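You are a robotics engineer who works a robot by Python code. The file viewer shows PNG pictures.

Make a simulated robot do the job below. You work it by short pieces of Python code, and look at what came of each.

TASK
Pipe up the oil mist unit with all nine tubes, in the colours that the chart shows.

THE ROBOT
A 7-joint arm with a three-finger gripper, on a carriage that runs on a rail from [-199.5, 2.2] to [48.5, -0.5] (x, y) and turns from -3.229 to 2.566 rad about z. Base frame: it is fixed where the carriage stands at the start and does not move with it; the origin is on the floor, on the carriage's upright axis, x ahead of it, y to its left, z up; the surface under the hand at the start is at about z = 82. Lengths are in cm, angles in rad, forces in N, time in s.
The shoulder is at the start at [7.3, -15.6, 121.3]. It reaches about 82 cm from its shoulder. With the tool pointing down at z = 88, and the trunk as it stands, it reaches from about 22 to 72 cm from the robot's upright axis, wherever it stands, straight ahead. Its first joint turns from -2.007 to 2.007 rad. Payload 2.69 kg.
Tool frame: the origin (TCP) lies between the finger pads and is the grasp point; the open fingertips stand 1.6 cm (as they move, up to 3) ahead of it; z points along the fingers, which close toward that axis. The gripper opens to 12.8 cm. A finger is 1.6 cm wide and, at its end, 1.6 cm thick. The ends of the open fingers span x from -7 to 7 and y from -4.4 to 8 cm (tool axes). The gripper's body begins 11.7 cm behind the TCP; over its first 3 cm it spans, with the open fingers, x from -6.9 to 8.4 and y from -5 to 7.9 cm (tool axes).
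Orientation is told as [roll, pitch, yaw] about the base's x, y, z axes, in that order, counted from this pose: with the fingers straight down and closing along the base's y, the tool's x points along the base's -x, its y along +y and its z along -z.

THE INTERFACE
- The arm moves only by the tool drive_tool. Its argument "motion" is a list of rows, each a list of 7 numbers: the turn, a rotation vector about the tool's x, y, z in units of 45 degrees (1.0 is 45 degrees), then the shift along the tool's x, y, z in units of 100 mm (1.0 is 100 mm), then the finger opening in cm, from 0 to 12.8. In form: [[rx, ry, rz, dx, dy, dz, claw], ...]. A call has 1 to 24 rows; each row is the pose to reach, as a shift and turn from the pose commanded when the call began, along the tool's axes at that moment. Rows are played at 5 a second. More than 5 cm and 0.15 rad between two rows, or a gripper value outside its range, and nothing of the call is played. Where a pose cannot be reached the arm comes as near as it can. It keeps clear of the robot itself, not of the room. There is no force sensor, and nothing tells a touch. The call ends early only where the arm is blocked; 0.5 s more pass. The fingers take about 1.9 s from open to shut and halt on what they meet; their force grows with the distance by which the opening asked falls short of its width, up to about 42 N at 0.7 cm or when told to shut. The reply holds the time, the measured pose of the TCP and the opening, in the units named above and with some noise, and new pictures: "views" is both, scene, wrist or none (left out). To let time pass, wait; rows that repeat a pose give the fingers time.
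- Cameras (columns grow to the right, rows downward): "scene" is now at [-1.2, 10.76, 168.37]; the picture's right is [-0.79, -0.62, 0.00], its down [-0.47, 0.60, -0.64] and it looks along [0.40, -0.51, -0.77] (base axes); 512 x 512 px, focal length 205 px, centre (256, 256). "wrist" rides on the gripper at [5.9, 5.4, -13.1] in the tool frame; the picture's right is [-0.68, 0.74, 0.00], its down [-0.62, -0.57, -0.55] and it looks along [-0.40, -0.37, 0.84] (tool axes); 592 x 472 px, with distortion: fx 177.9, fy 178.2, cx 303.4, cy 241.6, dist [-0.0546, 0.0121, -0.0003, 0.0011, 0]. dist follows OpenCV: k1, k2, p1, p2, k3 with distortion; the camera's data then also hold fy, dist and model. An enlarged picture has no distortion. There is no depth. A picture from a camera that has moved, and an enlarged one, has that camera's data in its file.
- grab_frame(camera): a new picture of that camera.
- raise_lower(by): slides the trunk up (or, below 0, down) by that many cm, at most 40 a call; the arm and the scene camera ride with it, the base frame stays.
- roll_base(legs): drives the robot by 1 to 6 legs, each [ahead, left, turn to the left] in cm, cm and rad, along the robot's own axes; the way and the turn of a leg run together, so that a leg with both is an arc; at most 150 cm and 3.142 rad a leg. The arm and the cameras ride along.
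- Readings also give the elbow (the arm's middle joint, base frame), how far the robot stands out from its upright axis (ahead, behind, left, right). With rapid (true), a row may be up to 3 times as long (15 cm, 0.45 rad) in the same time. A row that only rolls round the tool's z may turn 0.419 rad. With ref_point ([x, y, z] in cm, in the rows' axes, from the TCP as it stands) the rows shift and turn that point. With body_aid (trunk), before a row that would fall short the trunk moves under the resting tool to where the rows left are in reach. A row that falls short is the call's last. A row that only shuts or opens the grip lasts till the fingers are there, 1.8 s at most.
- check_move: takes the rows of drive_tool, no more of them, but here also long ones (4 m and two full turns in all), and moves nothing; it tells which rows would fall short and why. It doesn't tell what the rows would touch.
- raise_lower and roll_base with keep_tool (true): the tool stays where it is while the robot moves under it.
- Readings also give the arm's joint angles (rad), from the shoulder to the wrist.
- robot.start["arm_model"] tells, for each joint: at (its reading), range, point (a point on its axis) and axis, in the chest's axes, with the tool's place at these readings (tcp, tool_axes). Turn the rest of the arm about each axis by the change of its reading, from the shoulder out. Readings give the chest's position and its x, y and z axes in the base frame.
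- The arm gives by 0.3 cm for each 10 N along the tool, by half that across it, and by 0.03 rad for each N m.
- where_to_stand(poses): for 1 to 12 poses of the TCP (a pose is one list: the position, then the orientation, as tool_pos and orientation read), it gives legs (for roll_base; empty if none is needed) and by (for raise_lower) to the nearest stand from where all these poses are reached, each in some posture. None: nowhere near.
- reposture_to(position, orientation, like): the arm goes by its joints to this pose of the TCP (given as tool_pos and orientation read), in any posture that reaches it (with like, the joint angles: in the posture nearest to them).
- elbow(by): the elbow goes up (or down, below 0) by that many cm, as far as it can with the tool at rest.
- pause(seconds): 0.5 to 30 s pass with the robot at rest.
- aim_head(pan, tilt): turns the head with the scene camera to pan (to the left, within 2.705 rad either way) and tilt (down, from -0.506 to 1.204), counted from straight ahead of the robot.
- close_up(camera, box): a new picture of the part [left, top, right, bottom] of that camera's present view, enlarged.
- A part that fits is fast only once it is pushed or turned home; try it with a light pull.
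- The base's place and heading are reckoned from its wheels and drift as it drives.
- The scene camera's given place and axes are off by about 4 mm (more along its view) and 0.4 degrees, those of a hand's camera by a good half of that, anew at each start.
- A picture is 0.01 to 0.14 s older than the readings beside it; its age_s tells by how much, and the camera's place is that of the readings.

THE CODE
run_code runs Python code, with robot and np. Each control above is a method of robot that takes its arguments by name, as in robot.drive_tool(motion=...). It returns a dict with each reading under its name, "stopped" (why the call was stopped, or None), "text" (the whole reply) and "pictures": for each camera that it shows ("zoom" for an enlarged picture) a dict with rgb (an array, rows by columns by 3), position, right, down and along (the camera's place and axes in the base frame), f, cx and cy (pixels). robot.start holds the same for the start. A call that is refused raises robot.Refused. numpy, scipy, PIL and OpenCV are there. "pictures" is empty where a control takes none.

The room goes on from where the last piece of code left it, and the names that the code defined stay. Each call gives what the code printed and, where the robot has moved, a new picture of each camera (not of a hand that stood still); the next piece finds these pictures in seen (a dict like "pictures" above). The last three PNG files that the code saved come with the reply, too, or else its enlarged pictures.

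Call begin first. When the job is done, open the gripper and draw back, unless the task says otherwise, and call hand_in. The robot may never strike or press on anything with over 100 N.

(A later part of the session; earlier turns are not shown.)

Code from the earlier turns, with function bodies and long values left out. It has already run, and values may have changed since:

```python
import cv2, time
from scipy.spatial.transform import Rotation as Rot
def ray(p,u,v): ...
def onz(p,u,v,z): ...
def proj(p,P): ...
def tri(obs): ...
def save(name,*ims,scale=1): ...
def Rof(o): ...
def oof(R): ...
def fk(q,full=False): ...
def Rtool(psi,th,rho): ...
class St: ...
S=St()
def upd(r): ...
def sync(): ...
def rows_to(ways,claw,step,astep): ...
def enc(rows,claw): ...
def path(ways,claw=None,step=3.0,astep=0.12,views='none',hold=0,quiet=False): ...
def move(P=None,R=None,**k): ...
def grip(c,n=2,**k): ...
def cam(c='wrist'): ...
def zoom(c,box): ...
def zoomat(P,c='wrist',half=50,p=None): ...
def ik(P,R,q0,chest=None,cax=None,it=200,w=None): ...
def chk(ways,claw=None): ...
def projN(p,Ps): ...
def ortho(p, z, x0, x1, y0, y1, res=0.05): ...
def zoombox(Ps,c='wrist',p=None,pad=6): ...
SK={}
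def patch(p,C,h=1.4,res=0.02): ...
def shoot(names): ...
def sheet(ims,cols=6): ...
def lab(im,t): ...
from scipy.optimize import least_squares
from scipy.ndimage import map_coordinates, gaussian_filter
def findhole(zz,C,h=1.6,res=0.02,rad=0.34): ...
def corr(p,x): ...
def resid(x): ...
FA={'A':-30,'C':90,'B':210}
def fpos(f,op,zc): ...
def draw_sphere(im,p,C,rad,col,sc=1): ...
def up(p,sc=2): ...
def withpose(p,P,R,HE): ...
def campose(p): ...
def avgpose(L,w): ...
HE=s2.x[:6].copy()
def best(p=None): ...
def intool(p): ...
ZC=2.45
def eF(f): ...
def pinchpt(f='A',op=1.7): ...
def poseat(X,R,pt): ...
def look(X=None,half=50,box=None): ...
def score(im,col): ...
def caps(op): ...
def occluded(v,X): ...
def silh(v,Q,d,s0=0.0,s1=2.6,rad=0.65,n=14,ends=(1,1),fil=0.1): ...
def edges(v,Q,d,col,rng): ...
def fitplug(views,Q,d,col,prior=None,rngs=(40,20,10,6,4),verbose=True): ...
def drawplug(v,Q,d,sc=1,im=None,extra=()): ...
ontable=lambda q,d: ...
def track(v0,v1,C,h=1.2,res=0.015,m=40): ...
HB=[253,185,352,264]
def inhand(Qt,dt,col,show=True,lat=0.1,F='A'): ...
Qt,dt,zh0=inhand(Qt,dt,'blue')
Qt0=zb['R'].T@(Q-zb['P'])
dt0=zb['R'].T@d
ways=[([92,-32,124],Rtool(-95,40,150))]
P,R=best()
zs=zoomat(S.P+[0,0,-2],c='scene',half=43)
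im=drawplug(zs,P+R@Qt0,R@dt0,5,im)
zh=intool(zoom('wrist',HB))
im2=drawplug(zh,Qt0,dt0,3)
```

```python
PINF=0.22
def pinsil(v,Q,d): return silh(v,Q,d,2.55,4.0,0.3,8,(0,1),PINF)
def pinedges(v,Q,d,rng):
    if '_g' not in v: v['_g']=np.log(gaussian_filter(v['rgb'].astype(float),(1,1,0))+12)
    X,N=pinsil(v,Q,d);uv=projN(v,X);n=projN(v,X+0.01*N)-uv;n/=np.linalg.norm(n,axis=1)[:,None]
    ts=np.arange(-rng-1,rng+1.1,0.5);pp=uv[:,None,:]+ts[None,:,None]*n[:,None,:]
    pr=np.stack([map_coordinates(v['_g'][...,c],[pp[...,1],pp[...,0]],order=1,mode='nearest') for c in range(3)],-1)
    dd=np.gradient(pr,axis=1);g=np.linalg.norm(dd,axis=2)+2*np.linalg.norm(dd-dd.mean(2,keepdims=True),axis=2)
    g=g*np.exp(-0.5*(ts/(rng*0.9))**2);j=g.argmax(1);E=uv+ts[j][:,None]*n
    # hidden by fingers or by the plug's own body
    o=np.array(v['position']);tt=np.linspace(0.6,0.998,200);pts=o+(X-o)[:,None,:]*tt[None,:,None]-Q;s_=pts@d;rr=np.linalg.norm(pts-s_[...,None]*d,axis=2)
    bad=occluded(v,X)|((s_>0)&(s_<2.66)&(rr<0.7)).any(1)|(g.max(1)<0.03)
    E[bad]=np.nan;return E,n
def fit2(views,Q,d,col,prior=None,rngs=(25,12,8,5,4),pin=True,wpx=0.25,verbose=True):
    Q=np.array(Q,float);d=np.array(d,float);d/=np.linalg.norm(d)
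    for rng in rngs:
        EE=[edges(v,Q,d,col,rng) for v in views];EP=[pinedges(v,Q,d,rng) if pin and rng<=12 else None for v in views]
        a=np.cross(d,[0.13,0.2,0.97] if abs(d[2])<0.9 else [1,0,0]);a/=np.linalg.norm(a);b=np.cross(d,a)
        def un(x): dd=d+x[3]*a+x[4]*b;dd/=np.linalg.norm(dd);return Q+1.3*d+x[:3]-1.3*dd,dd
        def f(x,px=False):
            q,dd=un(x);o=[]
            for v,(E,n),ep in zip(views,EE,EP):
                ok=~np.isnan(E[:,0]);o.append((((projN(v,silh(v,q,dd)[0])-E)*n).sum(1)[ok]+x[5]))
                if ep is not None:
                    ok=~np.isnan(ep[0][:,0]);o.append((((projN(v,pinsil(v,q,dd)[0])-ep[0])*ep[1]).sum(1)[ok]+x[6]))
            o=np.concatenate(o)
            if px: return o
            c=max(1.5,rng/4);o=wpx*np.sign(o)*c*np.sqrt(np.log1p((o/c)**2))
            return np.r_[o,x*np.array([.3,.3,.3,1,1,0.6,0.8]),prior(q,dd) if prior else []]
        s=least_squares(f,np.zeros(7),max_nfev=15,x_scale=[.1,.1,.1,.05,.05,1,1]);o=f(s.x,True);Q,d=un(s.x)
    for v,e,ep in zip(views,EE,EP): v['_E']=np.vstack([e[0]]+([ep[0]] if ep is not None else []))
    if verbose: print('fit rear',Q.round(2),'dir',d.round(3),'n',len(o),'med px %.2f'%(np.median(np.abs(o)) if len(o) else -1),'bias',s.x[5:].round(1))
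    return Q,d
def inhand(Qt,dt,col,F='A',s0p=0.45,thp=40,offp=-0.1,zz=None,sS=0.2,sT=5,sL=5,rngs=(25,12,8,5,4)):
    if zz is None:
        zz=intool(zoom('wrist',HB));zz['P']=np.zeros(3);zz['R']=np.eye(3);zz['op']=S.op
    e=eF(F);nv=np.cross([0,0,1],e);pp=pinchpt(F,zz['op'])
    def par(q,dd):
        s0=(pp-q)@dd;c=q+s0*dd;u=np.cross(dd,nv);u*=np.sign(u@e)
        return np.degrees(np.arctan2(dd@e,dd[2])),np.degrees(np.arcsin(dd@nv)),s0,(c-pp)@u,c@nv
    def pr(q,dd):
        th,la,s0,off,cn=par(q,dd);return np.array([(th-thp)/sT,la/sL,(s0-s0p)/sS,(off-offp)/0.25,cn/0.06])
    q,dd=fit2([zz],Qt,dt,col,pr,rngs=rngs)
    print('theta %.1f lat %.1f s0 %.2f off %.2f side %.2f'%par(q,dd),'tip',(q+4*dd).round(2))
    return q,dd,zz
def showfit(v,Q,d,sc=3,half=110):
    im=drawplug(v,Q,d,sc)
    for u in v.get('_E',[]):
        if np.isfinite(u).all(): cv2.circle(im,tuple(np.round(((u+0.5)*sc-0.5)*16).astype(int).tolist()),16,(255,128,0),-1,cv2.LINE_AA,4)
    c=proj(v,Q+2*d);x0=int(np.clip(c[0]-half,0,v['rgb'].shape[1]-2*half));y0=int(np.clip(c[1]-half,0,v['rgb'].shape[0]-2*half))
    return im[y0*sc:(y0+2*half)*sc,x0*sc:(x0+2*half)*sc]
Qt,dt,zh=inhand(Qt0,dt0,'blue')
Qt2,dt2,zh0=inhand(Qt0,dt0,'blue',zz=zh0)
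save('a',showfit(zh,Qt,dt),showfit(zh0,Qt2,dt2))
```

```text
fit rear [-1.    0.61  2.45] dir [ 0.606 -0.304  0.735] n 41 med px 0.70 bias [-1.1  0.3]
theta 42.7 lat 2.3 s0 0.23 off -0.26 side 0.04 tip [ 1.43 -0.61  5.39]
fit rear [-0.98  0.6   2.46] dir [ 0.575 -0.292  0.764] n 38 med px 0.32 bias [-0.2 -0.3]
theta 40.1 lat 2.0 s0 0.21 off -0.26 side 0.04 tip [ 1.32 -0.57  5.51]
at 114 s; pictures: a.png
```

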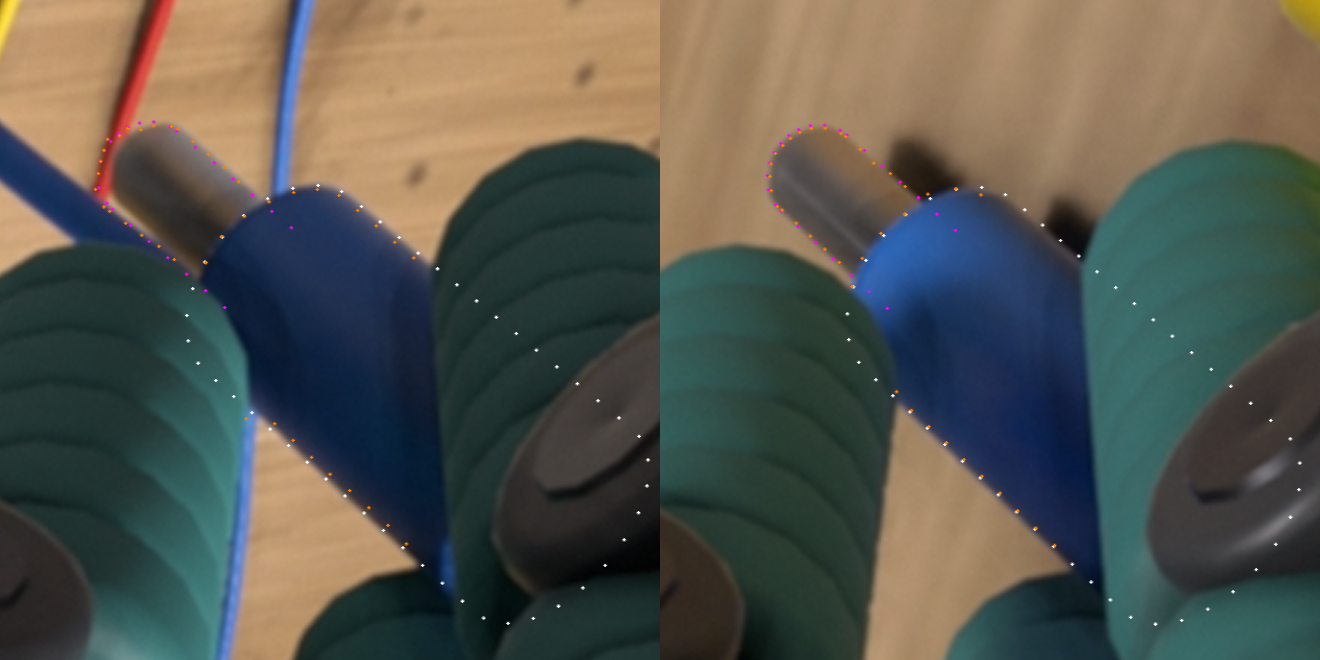

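```python
Qt,dt=Qt2,dt2
def Rins(psi,dt):
    a=dt/np.linalg.norm(dt);b=np.array([0,0,1.])-a[2]*a;b/=np.linalg.norm(b)
    A=np.array([0,0,-1.]);B=np.array([np.cos(np.radians(psi)),np.sin(np.radians(psi)),0])
    return np.column_stack([A,B,np.cross(A,B)])@np.column_stack([a,b,np.cross(a,b)]).T
def lean(R,az,ang):
    """lean the plug's rear toward azimuth az"""
    a=np.radians(az);return Rot.from_rotvec(np.radians(ang)*np.array([-np.sin(a),np.cos(a),0])).as_matrix()@R
tip=Qt+4*dt
Ri=Rins(-35,dt)
ways=[([100,-28,122],Rins(-60,dt)),([104,-26,120],lean(Ri,-100,20)),([104,-24,120],lean(Ri,-35,25)),([106,-24,120],lean(Ri,20,30)),([108,-24,120],lean(Ri,65,30)),([112,-24,118],Ri)];print(chk(ways))
path(ways,step=2,astep=0.08,hold=5)
save('a',zoom('wrist',HB),zoomat(S.P+[0,0,-10],c='scene',half=60))
```

```text
every row is in reach
at [111.8  -23.92 117.96] err [-0.2   0.08 -0.04] aerr 0.005 op 1.68 q [-0.3   0.84  0.27  1.85 -0.2   0.36  0.52] t 123.9
at 124 s; pictures: scene, wrist, a.png
```

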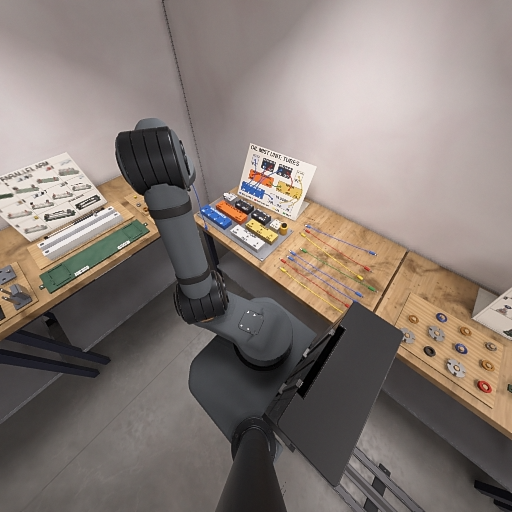

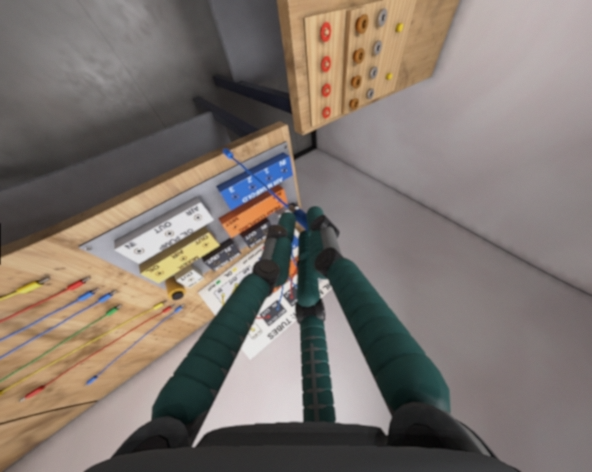

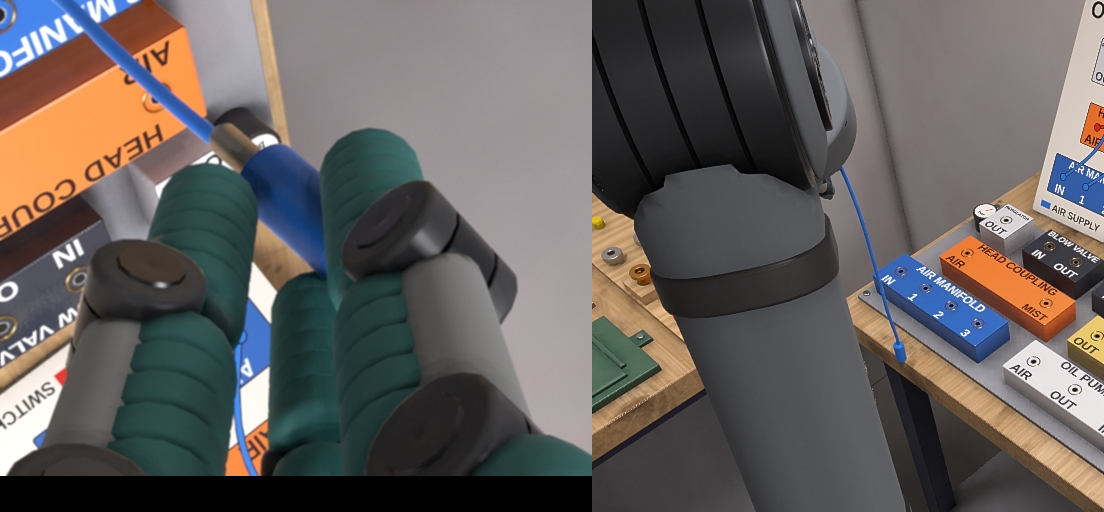

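```python
Ri=Rins(-48,dt);sk=SK['manIN']
ways=[poseat([115,-22,112],Ri,tip),poseat([116,-22,96],Ri,tip),poseat(sk+[-3,5,7],Ri,tip),poseat(sk+[0,0,4],Ri,tip)];print(chk(ways))
path(ways,step=2,hold=4)
zk=look(box=HB)
save('a',drawplug(zk,zk['P']+zk['R']@Qt,zk['R']@dt,1,extra=[sk]),zoomat(sk,c='scene',half=43))
```

```text
every row is in reach
at [125.46 -37.99  95.42] err [-0.36 -0.1  -0.05] aerr 0.005 op 1.68 q [-0.    0.49  1.25  0.94 -0.78  0.4   1.28] t 130.1
at 130 s; pictures: scene, wrist, a.png
```

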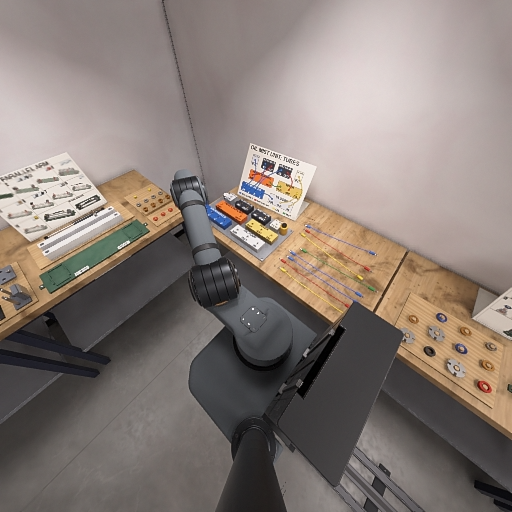

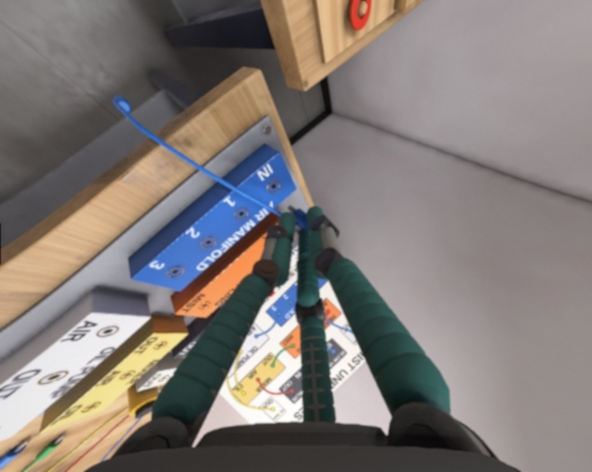

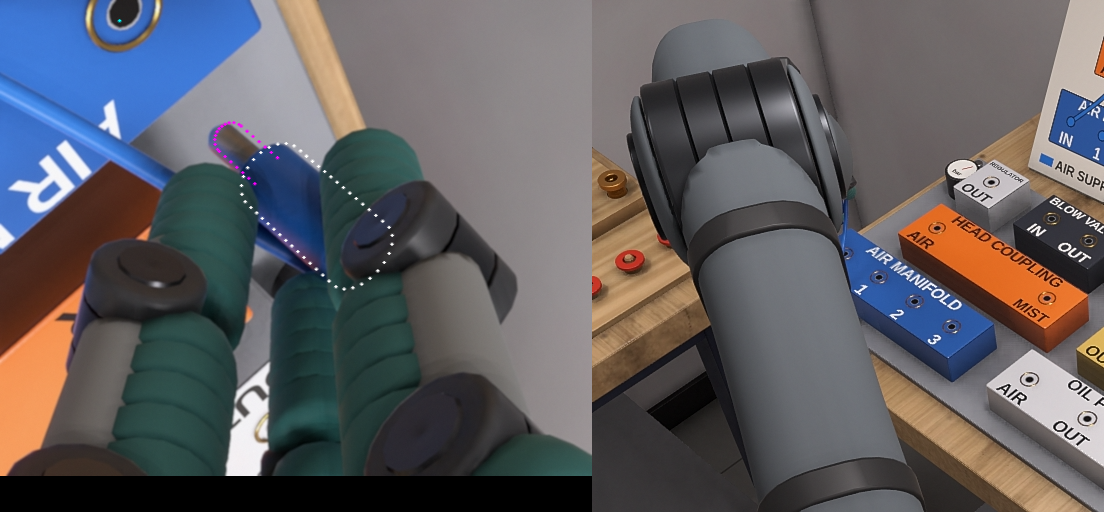

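```python
USED=set()
def locate(target=None,maxd=26,show=False,quiet=False):
    p=cam();P,R=best(p);pw=withpose(p,P,R,HE);pw.update(P=P,R=R,op=S.op);obs=[];ims=[]
    for n,X in SK.items():
        if n in USED and n!=target: continue
        v=X-pw['position']
        if v@pw['along']<4 or np.linalg.norm(v)>maxd or -v[2]/np.linalg.norm(v)<0.35: continue
        u=proj(pw,X)
        if not(15<u[0]<577 and 15<u[1]<415) or occluded(pw,X[None])[0]: continue
        zz=withpose(zoomat(X,p=pw),P,R,HE)
        try: W,sc,rms,rad=findhole(zz,X)
        except Exception as e: continue
        ok=sc>12 and rms<0.022 and abs(rad-0.332)<0.025 and np.linalg.norm(W-X)<0.8
        if show: ims.append(lab(patch(zz,W),n+(' ok' if ok else ' NO')))
        if ok: obs.append((n,zz,proj(zz,W)))
    def un(x): return P+x[:3],Rot.from_rotvec(x[3:]).as_matrix()@R
    def f(x):
        P2,R2=un(x);o=[]
        for n,zz,uv in obs:
            q=withpose(zz,P2,R2,HE);oo,dd=ray(q,*uv);v=SK[n]-oo;e=v-(v@dd)*dd;sg=0.008 if n==target else 0.03
            o+=[e@q['right']/sg,e@q['down']/sg]
        return np.r_[o,x[:3]/0.18,x[3:]/0.004]
    s=least_squares(f,np.zeros(6));P2,R2=un(s.x)
    if not quiet: print('locate',[o[0] for o in obs],'dP vs cmd',(P2-S.cP).round(2),'rot',Rot.from_matrix(R2@S.cR.T).as_rotvec().round(4),'cost %.1f'%(2*s.cost))
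    if show and ims: save('loc',sheet(ims))
    return P2,R2,[o[0] for o in obs]
P2,R2,_=locate('manIN',show=True)
print('tip-sk',(P2+R2@tip-sk).round(2))
move(S.cP+[0,0,-2]-np.r_[(P2+R2@tip-sk)[:2],0],step=1,hold=3)
P2,R2,_=locate('manIN',show=True)
print('tip-sk',(P2+R2@tip-sk).round(2))
zk=withpose(zoom('wrist',HB),P2,R2,HE)
save('a',drawplug(zk,P2+R2@Qt,R2@dt,2,extra=[sk+[0,0,h] for h in np.arange(0,2,0.25)]))
```

```text
locate ['manIN', 'man1', 'man2', 'man3'] dP vs cmd [-0.49 -0.27 -0.16] rot [-0.0005 -0.0067 -0.0058] cost 6.7
tip-sk [-0.47 -0.29  3.86]
at [126.21 -37.55  93.34] err [-0.08  0.06 -0.13] aerr 0.005 op 1.68 q [ 0.    0.47  1.33  0.86 -0.79  0.41  1.3 ] t 134.7
locate ['manIN', 'man1', 'man2', 'man3'] dP vs cmd [-0.27 -0.13 -0.13] rot [-0.0004 -0.0082 -0.0059] cost 7.2
tip-sk [0.23 0.14 1.88]
at 135 s; pictures: scene, wrist, loc.png, a.png
```

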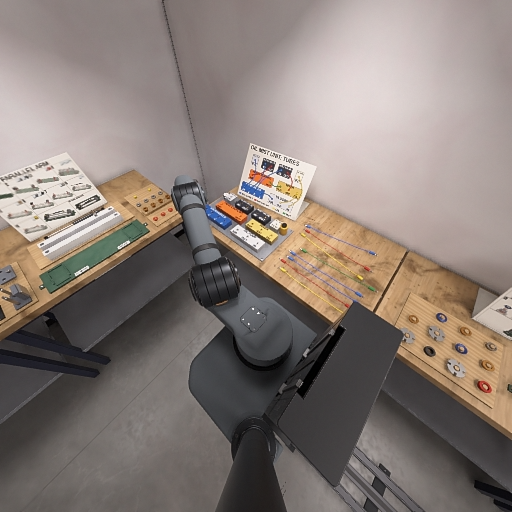

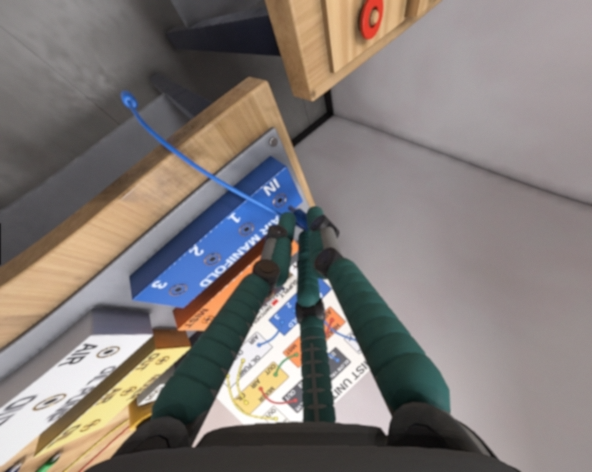

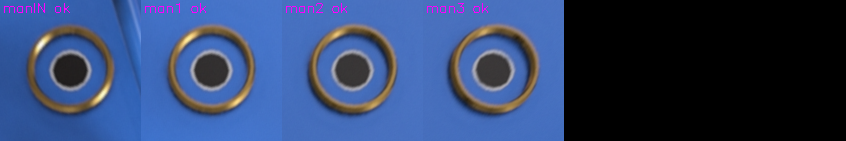

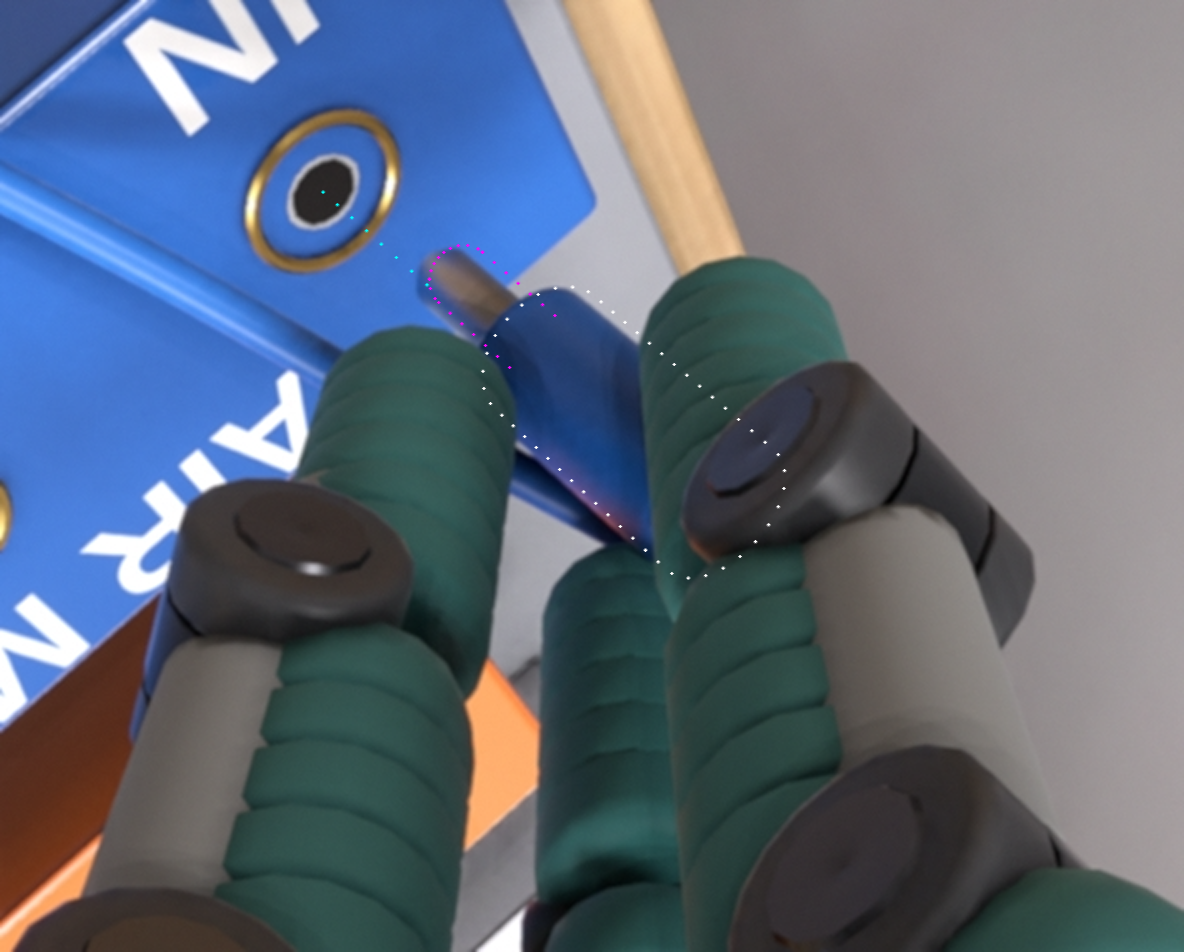

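```python
edges_col=edges
def edges(v,Q,d,col,rng):
    if col!='any': return edges_col(v,Q,d,col,rng)
    if '_g' not in v: v['_g']=np.log(gaussian_filter(v['rgb'].astype(float),(1,1,0))+12)
    X,N=silh(v,Q,d);uv=projN(v,X);n=projN(v,X+0.01*N)-uv;n/=np.linalg.norm(n,axis=1)[:,None]
    ts=np.arange(-rng-1,rng+1.1,0.5);pp=uv[:,None,:]+ts[None,:,None]*n[:,None,:]
    pr=np.stack([map_coordinates(v['_g'][...,c],[pp[...,1],pp[...,0]],order=1,mode='nearest') for c in range(3)],-1)
    dd=np.gradient(pr,axis=1);g=np.linalg.norm(dd,axis=2)+2*np.linalg.norm(dd-dd.mean(2,keepdims=True),axis=2)
    g=g*np.exp(-0.5*(ts/(rng*0.9))**2);E=uv+ts[g.argmax(1)][:,None]*n
    E[occluded(v,X)|(g.max(1)<0.03)]=np.nan;return E,n
def handview():
    zz=intool(zoom('wrist',HB));zz['P']=np.zeros(3);zz['R']=np.eye(3);zz['op']=S.op;return zz
def params(q,dd,F='A',op=1.7):
    e=eF(F);nv=np.cross([0,0,1],e);pp=pinchpt(F,op)
    s0=(pp-q)@dd;c=q+s0*dd;u=np.cross(dd,nv);u*=np.sign(u@e)
    return np.degrees(np.arctan2(dd@e,dd[2])),np.degrees(np.arcsin(dd@nv)),s0,(c-pp)@u,c@nv
def retrack(Qt,dt,zz=None,rngs=(10,6,4,3),sa=(4,1.5),st=0.03):
    zz=zz or handview();p0=np.array(params(Qt,dt))
    q,dd=fit2([zz],Qt,dt,'any',lambda q,dd:(np.array(params(q,dd))-p0)/np.array([sa[0],sa[1],st,st,st]),rngs=rngs,verbose=False)
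    print('theta %.1f lat %.1f s0 %.2f off %.2f side %.2f'%params(q,dd),'tip',(q+4*dd).round(2))
    return q,dd,zz
Q3,d3,zh=retrack(Qt,dt)
save('a',showfit(zh,Q3,d3))
```

```text
theta 42.5 lat 1.5 s0 0.20 off -0.24 side 0.02 tip [ 1.41 -0.67  5.41]
at 136 s; pictures: a.png
```

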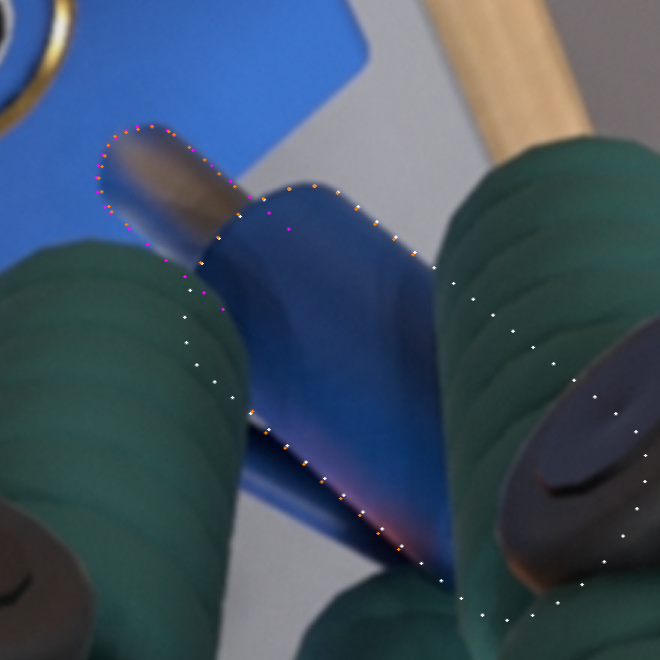

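```python
Qt,dt=Q3,d3;tip=Qt+4*dt
def servo(n,h,psi=None,its=4,tol=0.04,gain=1.0):
    global tip
    sk=SK[n]
    for i in range(its):
        P2,R2,ob=locate(n,quiet=True);e=P2+R2@tip-sk-[0,0,h];dw=R2@dt
        print('  err',e.round(2),'axis',np.degrees(dw[:2]).round(1),ob)
        if np.linalg.norm(e[:2])<tol and abs(e[2])<0.15: break
        if i==its-1: break
        Rn=S.cR
        if np.linalg.norm(dw[:2])>0.015: Rn=Rot.from_rotvec(np.cross(dw,[0,0,-1])).as_matrix()@S.cR
        move(S.cP+S.cR@tip-Rn@tip-gain*e,Rn,step=0.7,hold=3,quiet=True)
    return P2,R2
def viewins(n,P2,R2,sc=2):
    zk=withpose(zoom('wrist',HB),P2,R2,HE)
    im=drawplug(zk,P2+R2@Qt,R2@dt,sc,extra=[SK[n]+[0,0,h] for h in np.arange(0,2,0.25)])
    return im[120*sc//2:720*sc//2,250*sc//2:850*sc//2]
P2,R2=servo('manIN',1.0);im1=viewins('manIN',P2,R2)
P2,R2=servo('manIN',0.45);im2=viewins('manIN',P2,R2)
save('a',im1,im2)
```

```text
err [0.08 0.24 0.87] axis [-1.5  1.3] ['manIN', 'man1', 'man2', 'man3']
  err [ 0.   -0.13  0.1 ] axis [-0.2 -0.1] ['manIN', 'man1', 'man2', 'man3']
  err [ 0.07 -0.07 -0.04] axis [-0.2 -0.1] ['manIN', 'man1', 'man2', 'man3']
  err [-0.04  0.06 -0.06] axis [-0.2 -0. ] ['manIN', 'man1', 'man2', 'man3']
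  err [-0.04  0.06  0.49] axis [-0.2 -0. ] ['manIN', 'man1', 'man2', 'man3']
  err [ 0.01 -0.    0.04] axis [-0.2 -0.1] ['manIN', 'man1', 'man2', 'man3']
at 141 s; pictures: scene, wrist, a.png
```

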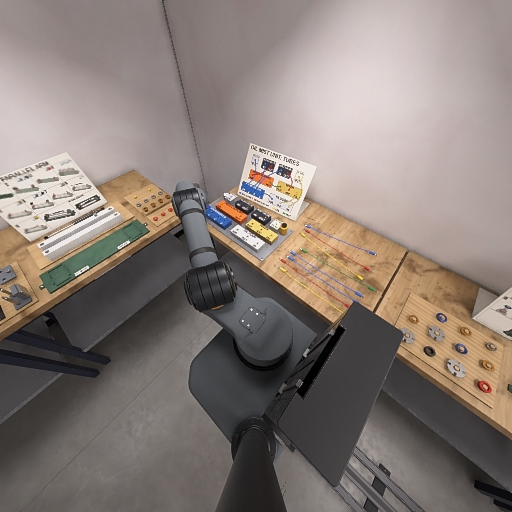

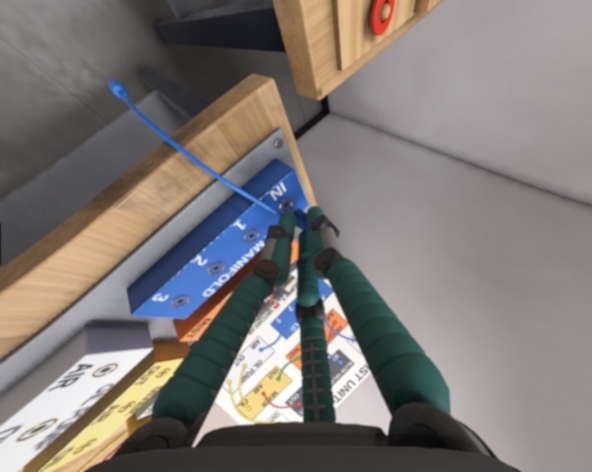

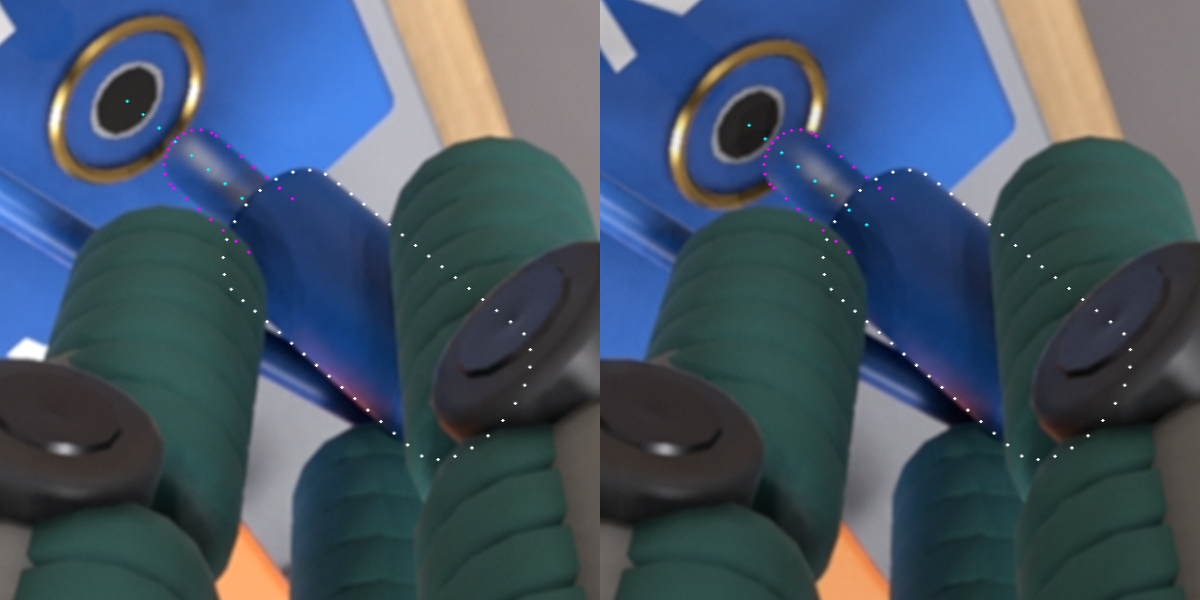

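```python
ims=[]
for i in range(3):
    move(S.cP+[0,0,-0.3],step=0.3,hold=2,quiet=True)
    P2,R2,ob=locate(None,quiet=True) if False else (lambda:(USED.add('manIN'),locate(None,quiet=True))[1])()
    print((P2+R2@tip-sk).round(2),'cmd tip',(S.cP+S.cR@tip-sk).round(2),(S.P-S.cP).round(2),S.op,ob);ims.append(viewins('manIN',P2,R2))
save('a',*ims)
```

```text
[0.03 0.03 0.22] cmd tip [0.2  0.28 0.27] [-0.06 -0.08 -0.12] 1.68 ['man1', 'man2', 'man3']
[ 0.01  0.06 -0.07] cmd tip [ 0.2   0.28 -0.03] [-0.2  -0.06 -0.04] 1.68 ['man1', 'man2', 'man3']
[-0.03 -0.01 -0.4 ] cmd tip [ 0.2   0.28 -0.33] [-0.16 -0.13 -0.03] 1.68 ['man2', 'man3']
at 143 s; pictures: scene, wrist, a.png
```

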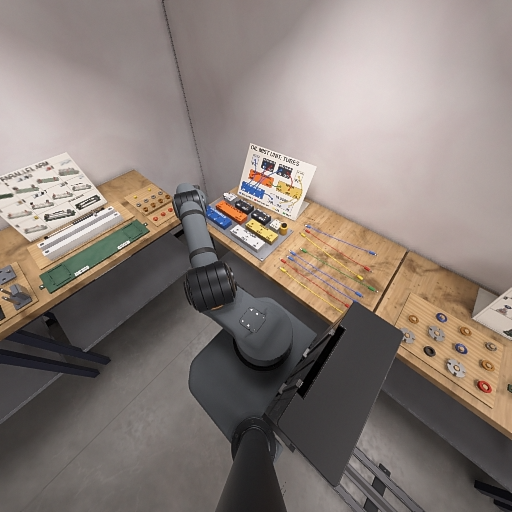

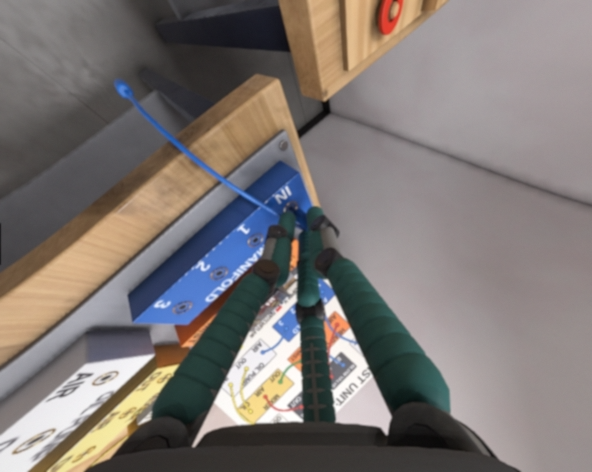

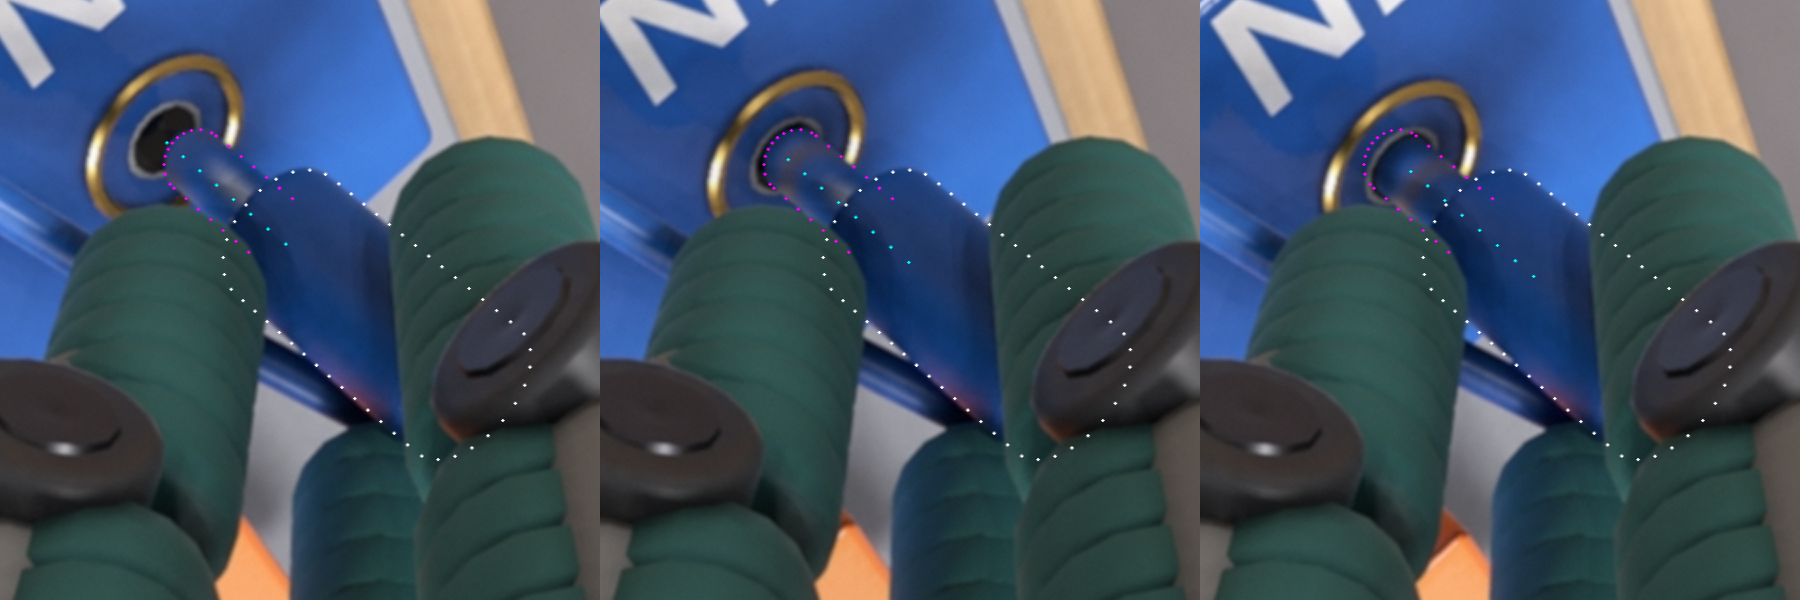

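```python
ims=[]
for i in range(4):
    move(S.cP+[0,0,-0.3],step=0.3,hold=2,quiet=True)
    P2,R2,ob=locate(None,quiet=True)
    print((P2+R2@tip-sk).round(2),'cmd tip',(S.cP+S.cR@tip-sk).round(2),(S.P-S.cP).round(2),S.op,ob,'A low',((P2+R2@fpos('A',1.55,ZC))[2]-0.85-sk[2]).round(2));ims.append(viewins('manIN',P2,R2))
save('a',*ims[1:])
```

```text
[-0.02  0.   -0.52] cmd tip [ 0.2   0.28 -0.63] [-0.17 -0.1   0.19] 1.68 ['man2', 'man3'] A low 0.81
[-0.02 -0.01 -0.84] cmd tip [ 0.2   0.28 -0.93] [-0.25 -0.07  0.06] 1.68 ['man2', 'man3'] A low 0.49
[-0.03 -0.03 -0.95] cmd tip [ 0.2   0.28 -1.23] [-0.22 -0.23  0.39] 1.68 ['man2', 'man3'] A low 0.38
[-0.   -0.04 -1.08] cmd tip [ 0.2   0.28 -1.53] [-0.15 -0.06  0.52] 1.68 ['man2', 'man3'] A low 0.25
at 146 s; pictures: scene, wrist, a.png
```

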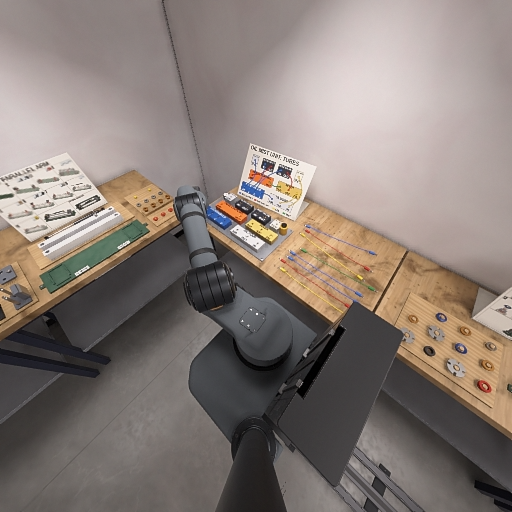

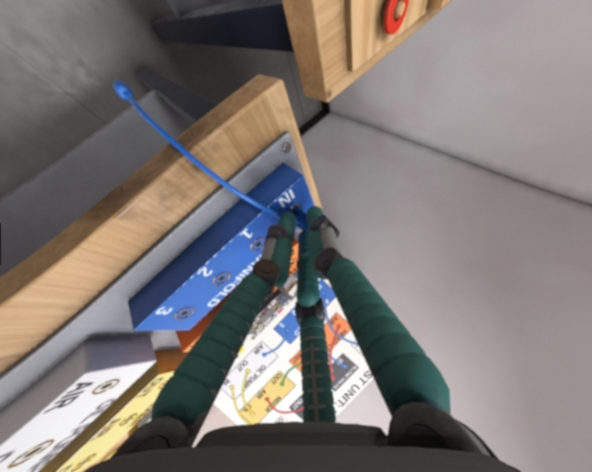

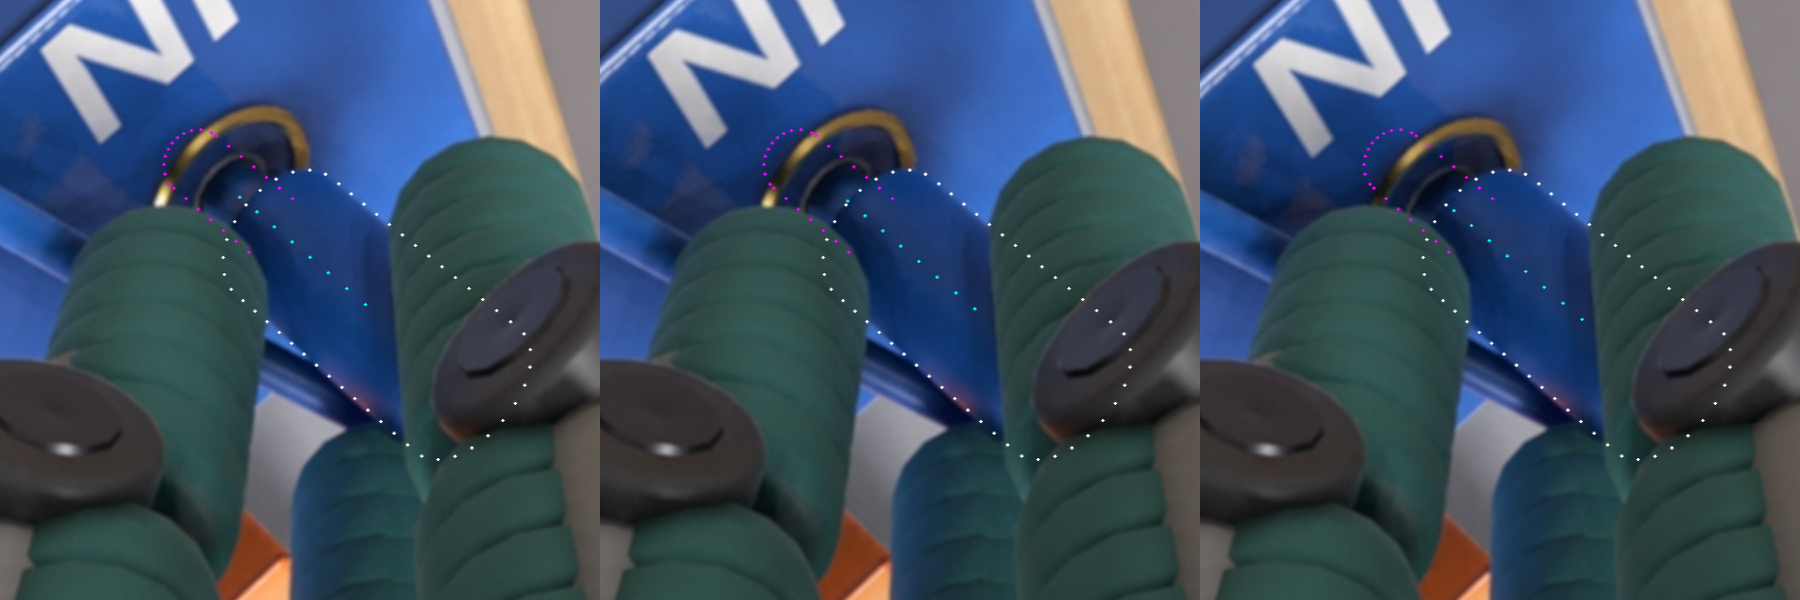

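```python
ims=[]
for i in range(3):
    move(S.cP+[0,0,-0.2],step=0.3,hold=2,quiet=True)
    P2,R2,ob=locate(None,quiet=True)
    print((P2+R2@tip-sk).round(2),'cmd tip',(S.cP+S.cR@tip-sk).round(2),(S.P-S.cP).round(2),S.op,ob,'A low',((P2+R2@fpos('A',1.55,ZC))[2]-0.85-sk[2]).round(2),Rot.from_matrix(S.R@S.cR.T).as_rotvec().round(3));ims.append(viewins('manIN',P2,R2))
save('a',*ims)
```

```text
[ 0.01 -0.11 -1.15] cmd tip [ 0.2   0.28 -1.73] [-0.12 -0.09  0.68] 1.68 ['man2', 'man3'] A low 0.17 [-0.01  -0.009  0.003]
[ 0.06 -0.14 -1.22] cmd tip [ 0.2   0.28 -1.93] [-0.02 -0.31  0.78] 1.68 ['man2', 'man3'] A low 0.09 [-0.013 -0.01   0.002]
[ 0.06 -0.15 -1.28] cmd tip [ 0.2   0.28 -2.13] [-0.02 -0.3   0.93] 1.68 ['man2', 'man3'] A low 0.04 [-0.011 -0.012  0.   ]
at 148 s; pictures: scene, wrist, a.png
```

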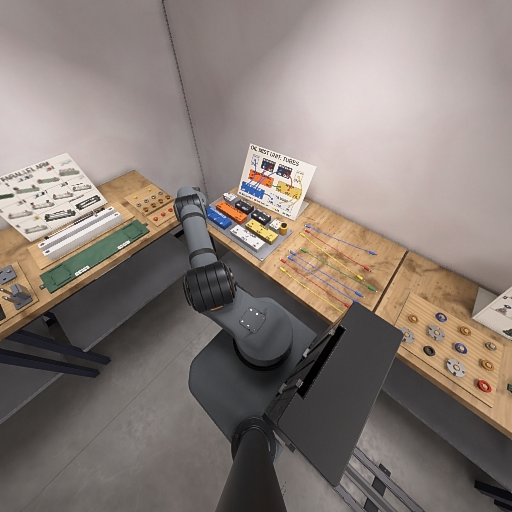

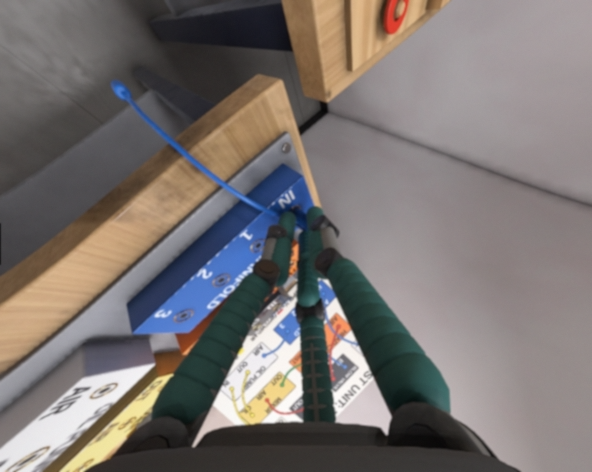

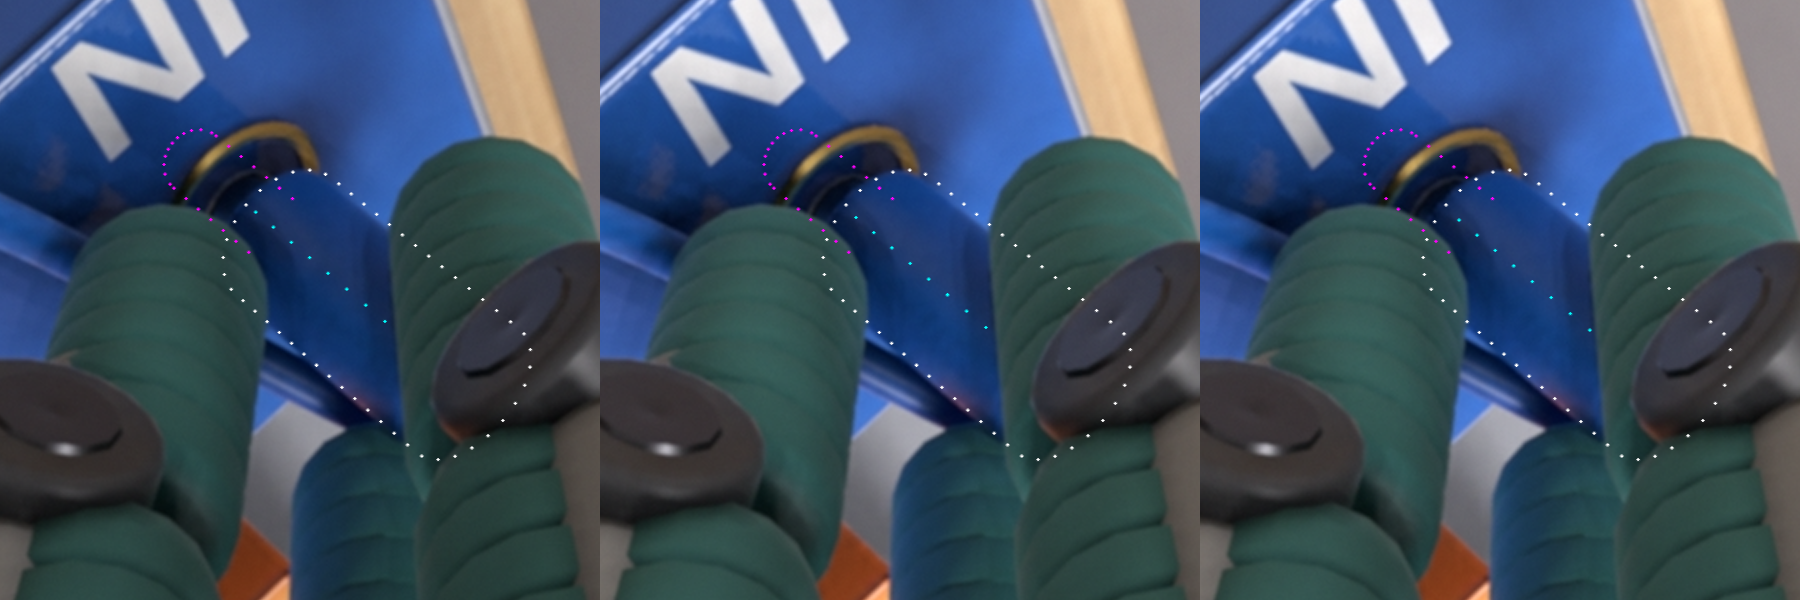

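```python
move(S.cP+[0,0,0.85],step=0.3,hold=2)
P2,R2,ob=locate(None);print((P2+R2@tip-sk).round(2))
zk=withpose(zoom('wrist',HB),P2,R2,HE)
for u,v in [(5,85),(60,118),(125,177),(265,240)]: print((onz(zk,u,v,sk[2]+0.2)-sk).round(2))
print('A',(P2+R2@fpos('A',1.55,ZC)-sk).round(2))
save('a',drawplug(zk,sk+[0,0,2.6],np.array([0,0,-1.]),2))
```

```text
at [126.06 -37.9   90.22] err [ 0.02 -0.32  0.1 ] aerr 0.004 op 1.68 q [-0.08  0.58  1.44  0.77 -0.89  0.36  1.4 ] t 149.3
locate ['man2', 'man3'] dP vs cmd [-0.11 -0.32  0.09] rot [-0.003  -0.0026 -0.0004] cost 3.6
[ 0.1  -0.06 -1.17]
[-2.31  5.05  0.2 ]
[-2.03  4.    0.2 ]
[-1.82  2.24  0.2 ]
[-0.47 -1.56  0.2 ]
A [-1.34  1.34  1.01]
at 149 s; pictures: scene, wrist, a.png
```

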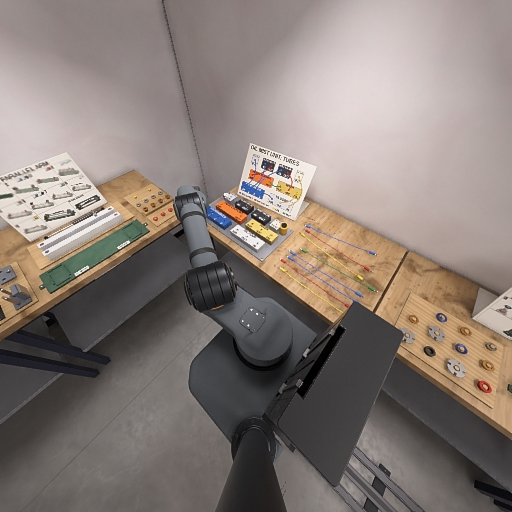

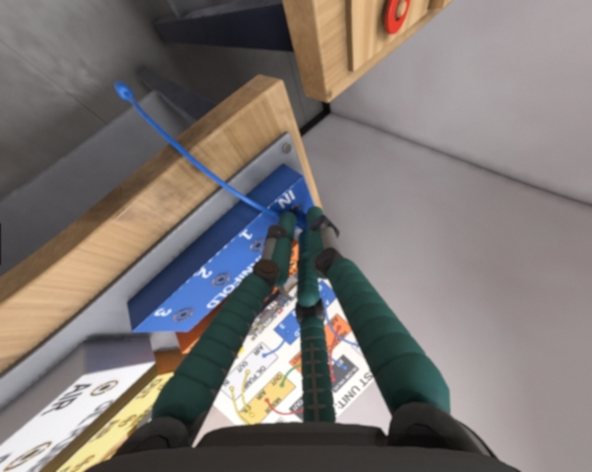

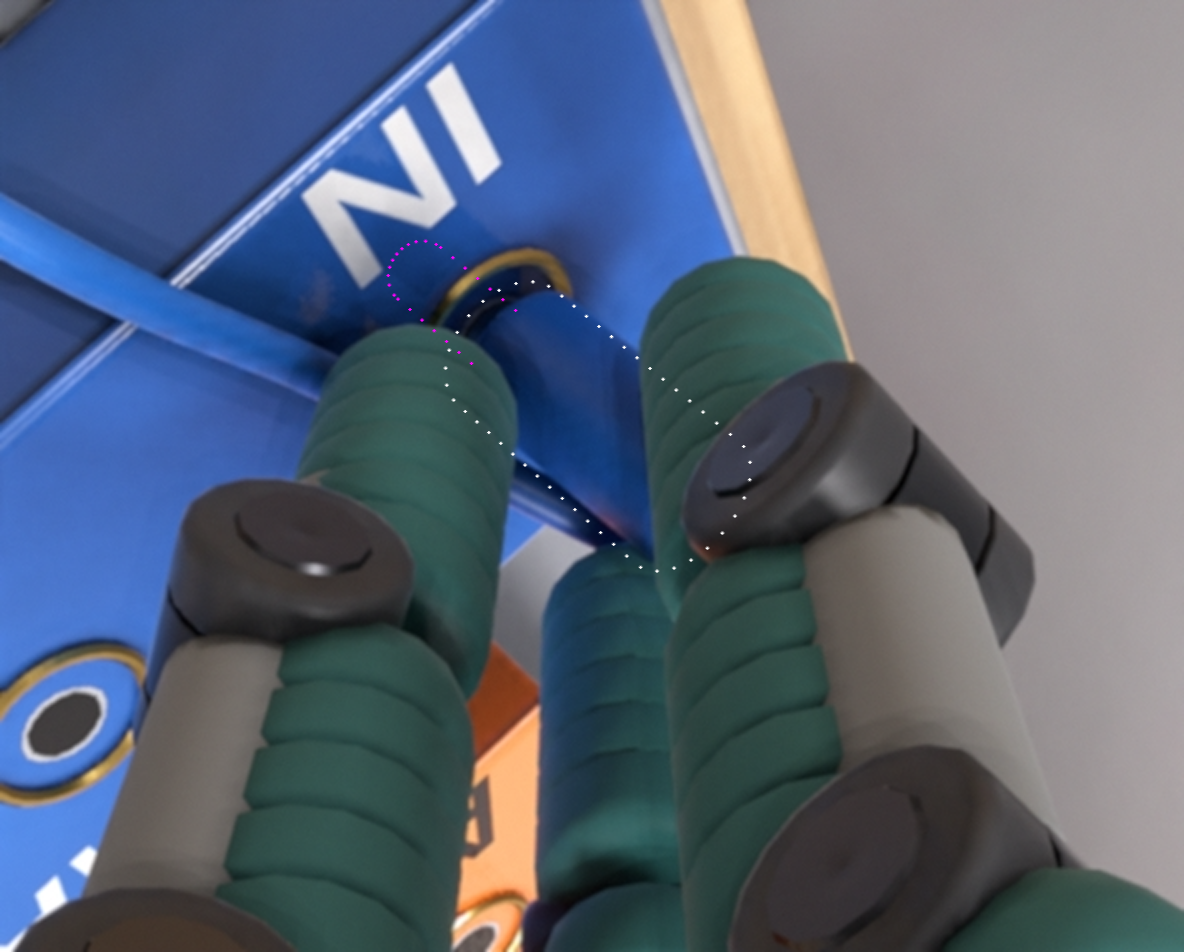

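```python
grip(2.1,4,quiet=True);move(S.cP+[0,0,0.4],step=0.3,quiet=True);grip(2.7,3,quiet=True)
Pin,Rin=S.cP.copy(),S.cR.copy()
back=-np.r_[S.cR[:2,2],0]/np.linalg.norm(S.cR[:2,2])
move(S.cP+[0,0,2.5]+1.0*back,step=0.7,hold=3)
P2,R2,ob=locate(None)
zk=withpose(zoom('wrist',[235,165,334,244]),P2,R2,HE)
save('a',drawplug(zk,sk+[0,0,2.6],np.array([0,0,-1.]),2))
```

```text
at [125.2  -36.9   92.78] err [-0.16 -0.06 -0.24] aerr 0.002 op 2.71 q [-0.16  0.66  1.34  0.88 -0.87  0.34  1.39] t 154.4
locate ['man2', 'man3'] dP vs cmd [-0.24 -0.18 -0.16] rot [ 0.0003  0.0006 -0.0002] cost 3.2
at 154 s; pictures: scene, wrist, a.png
```

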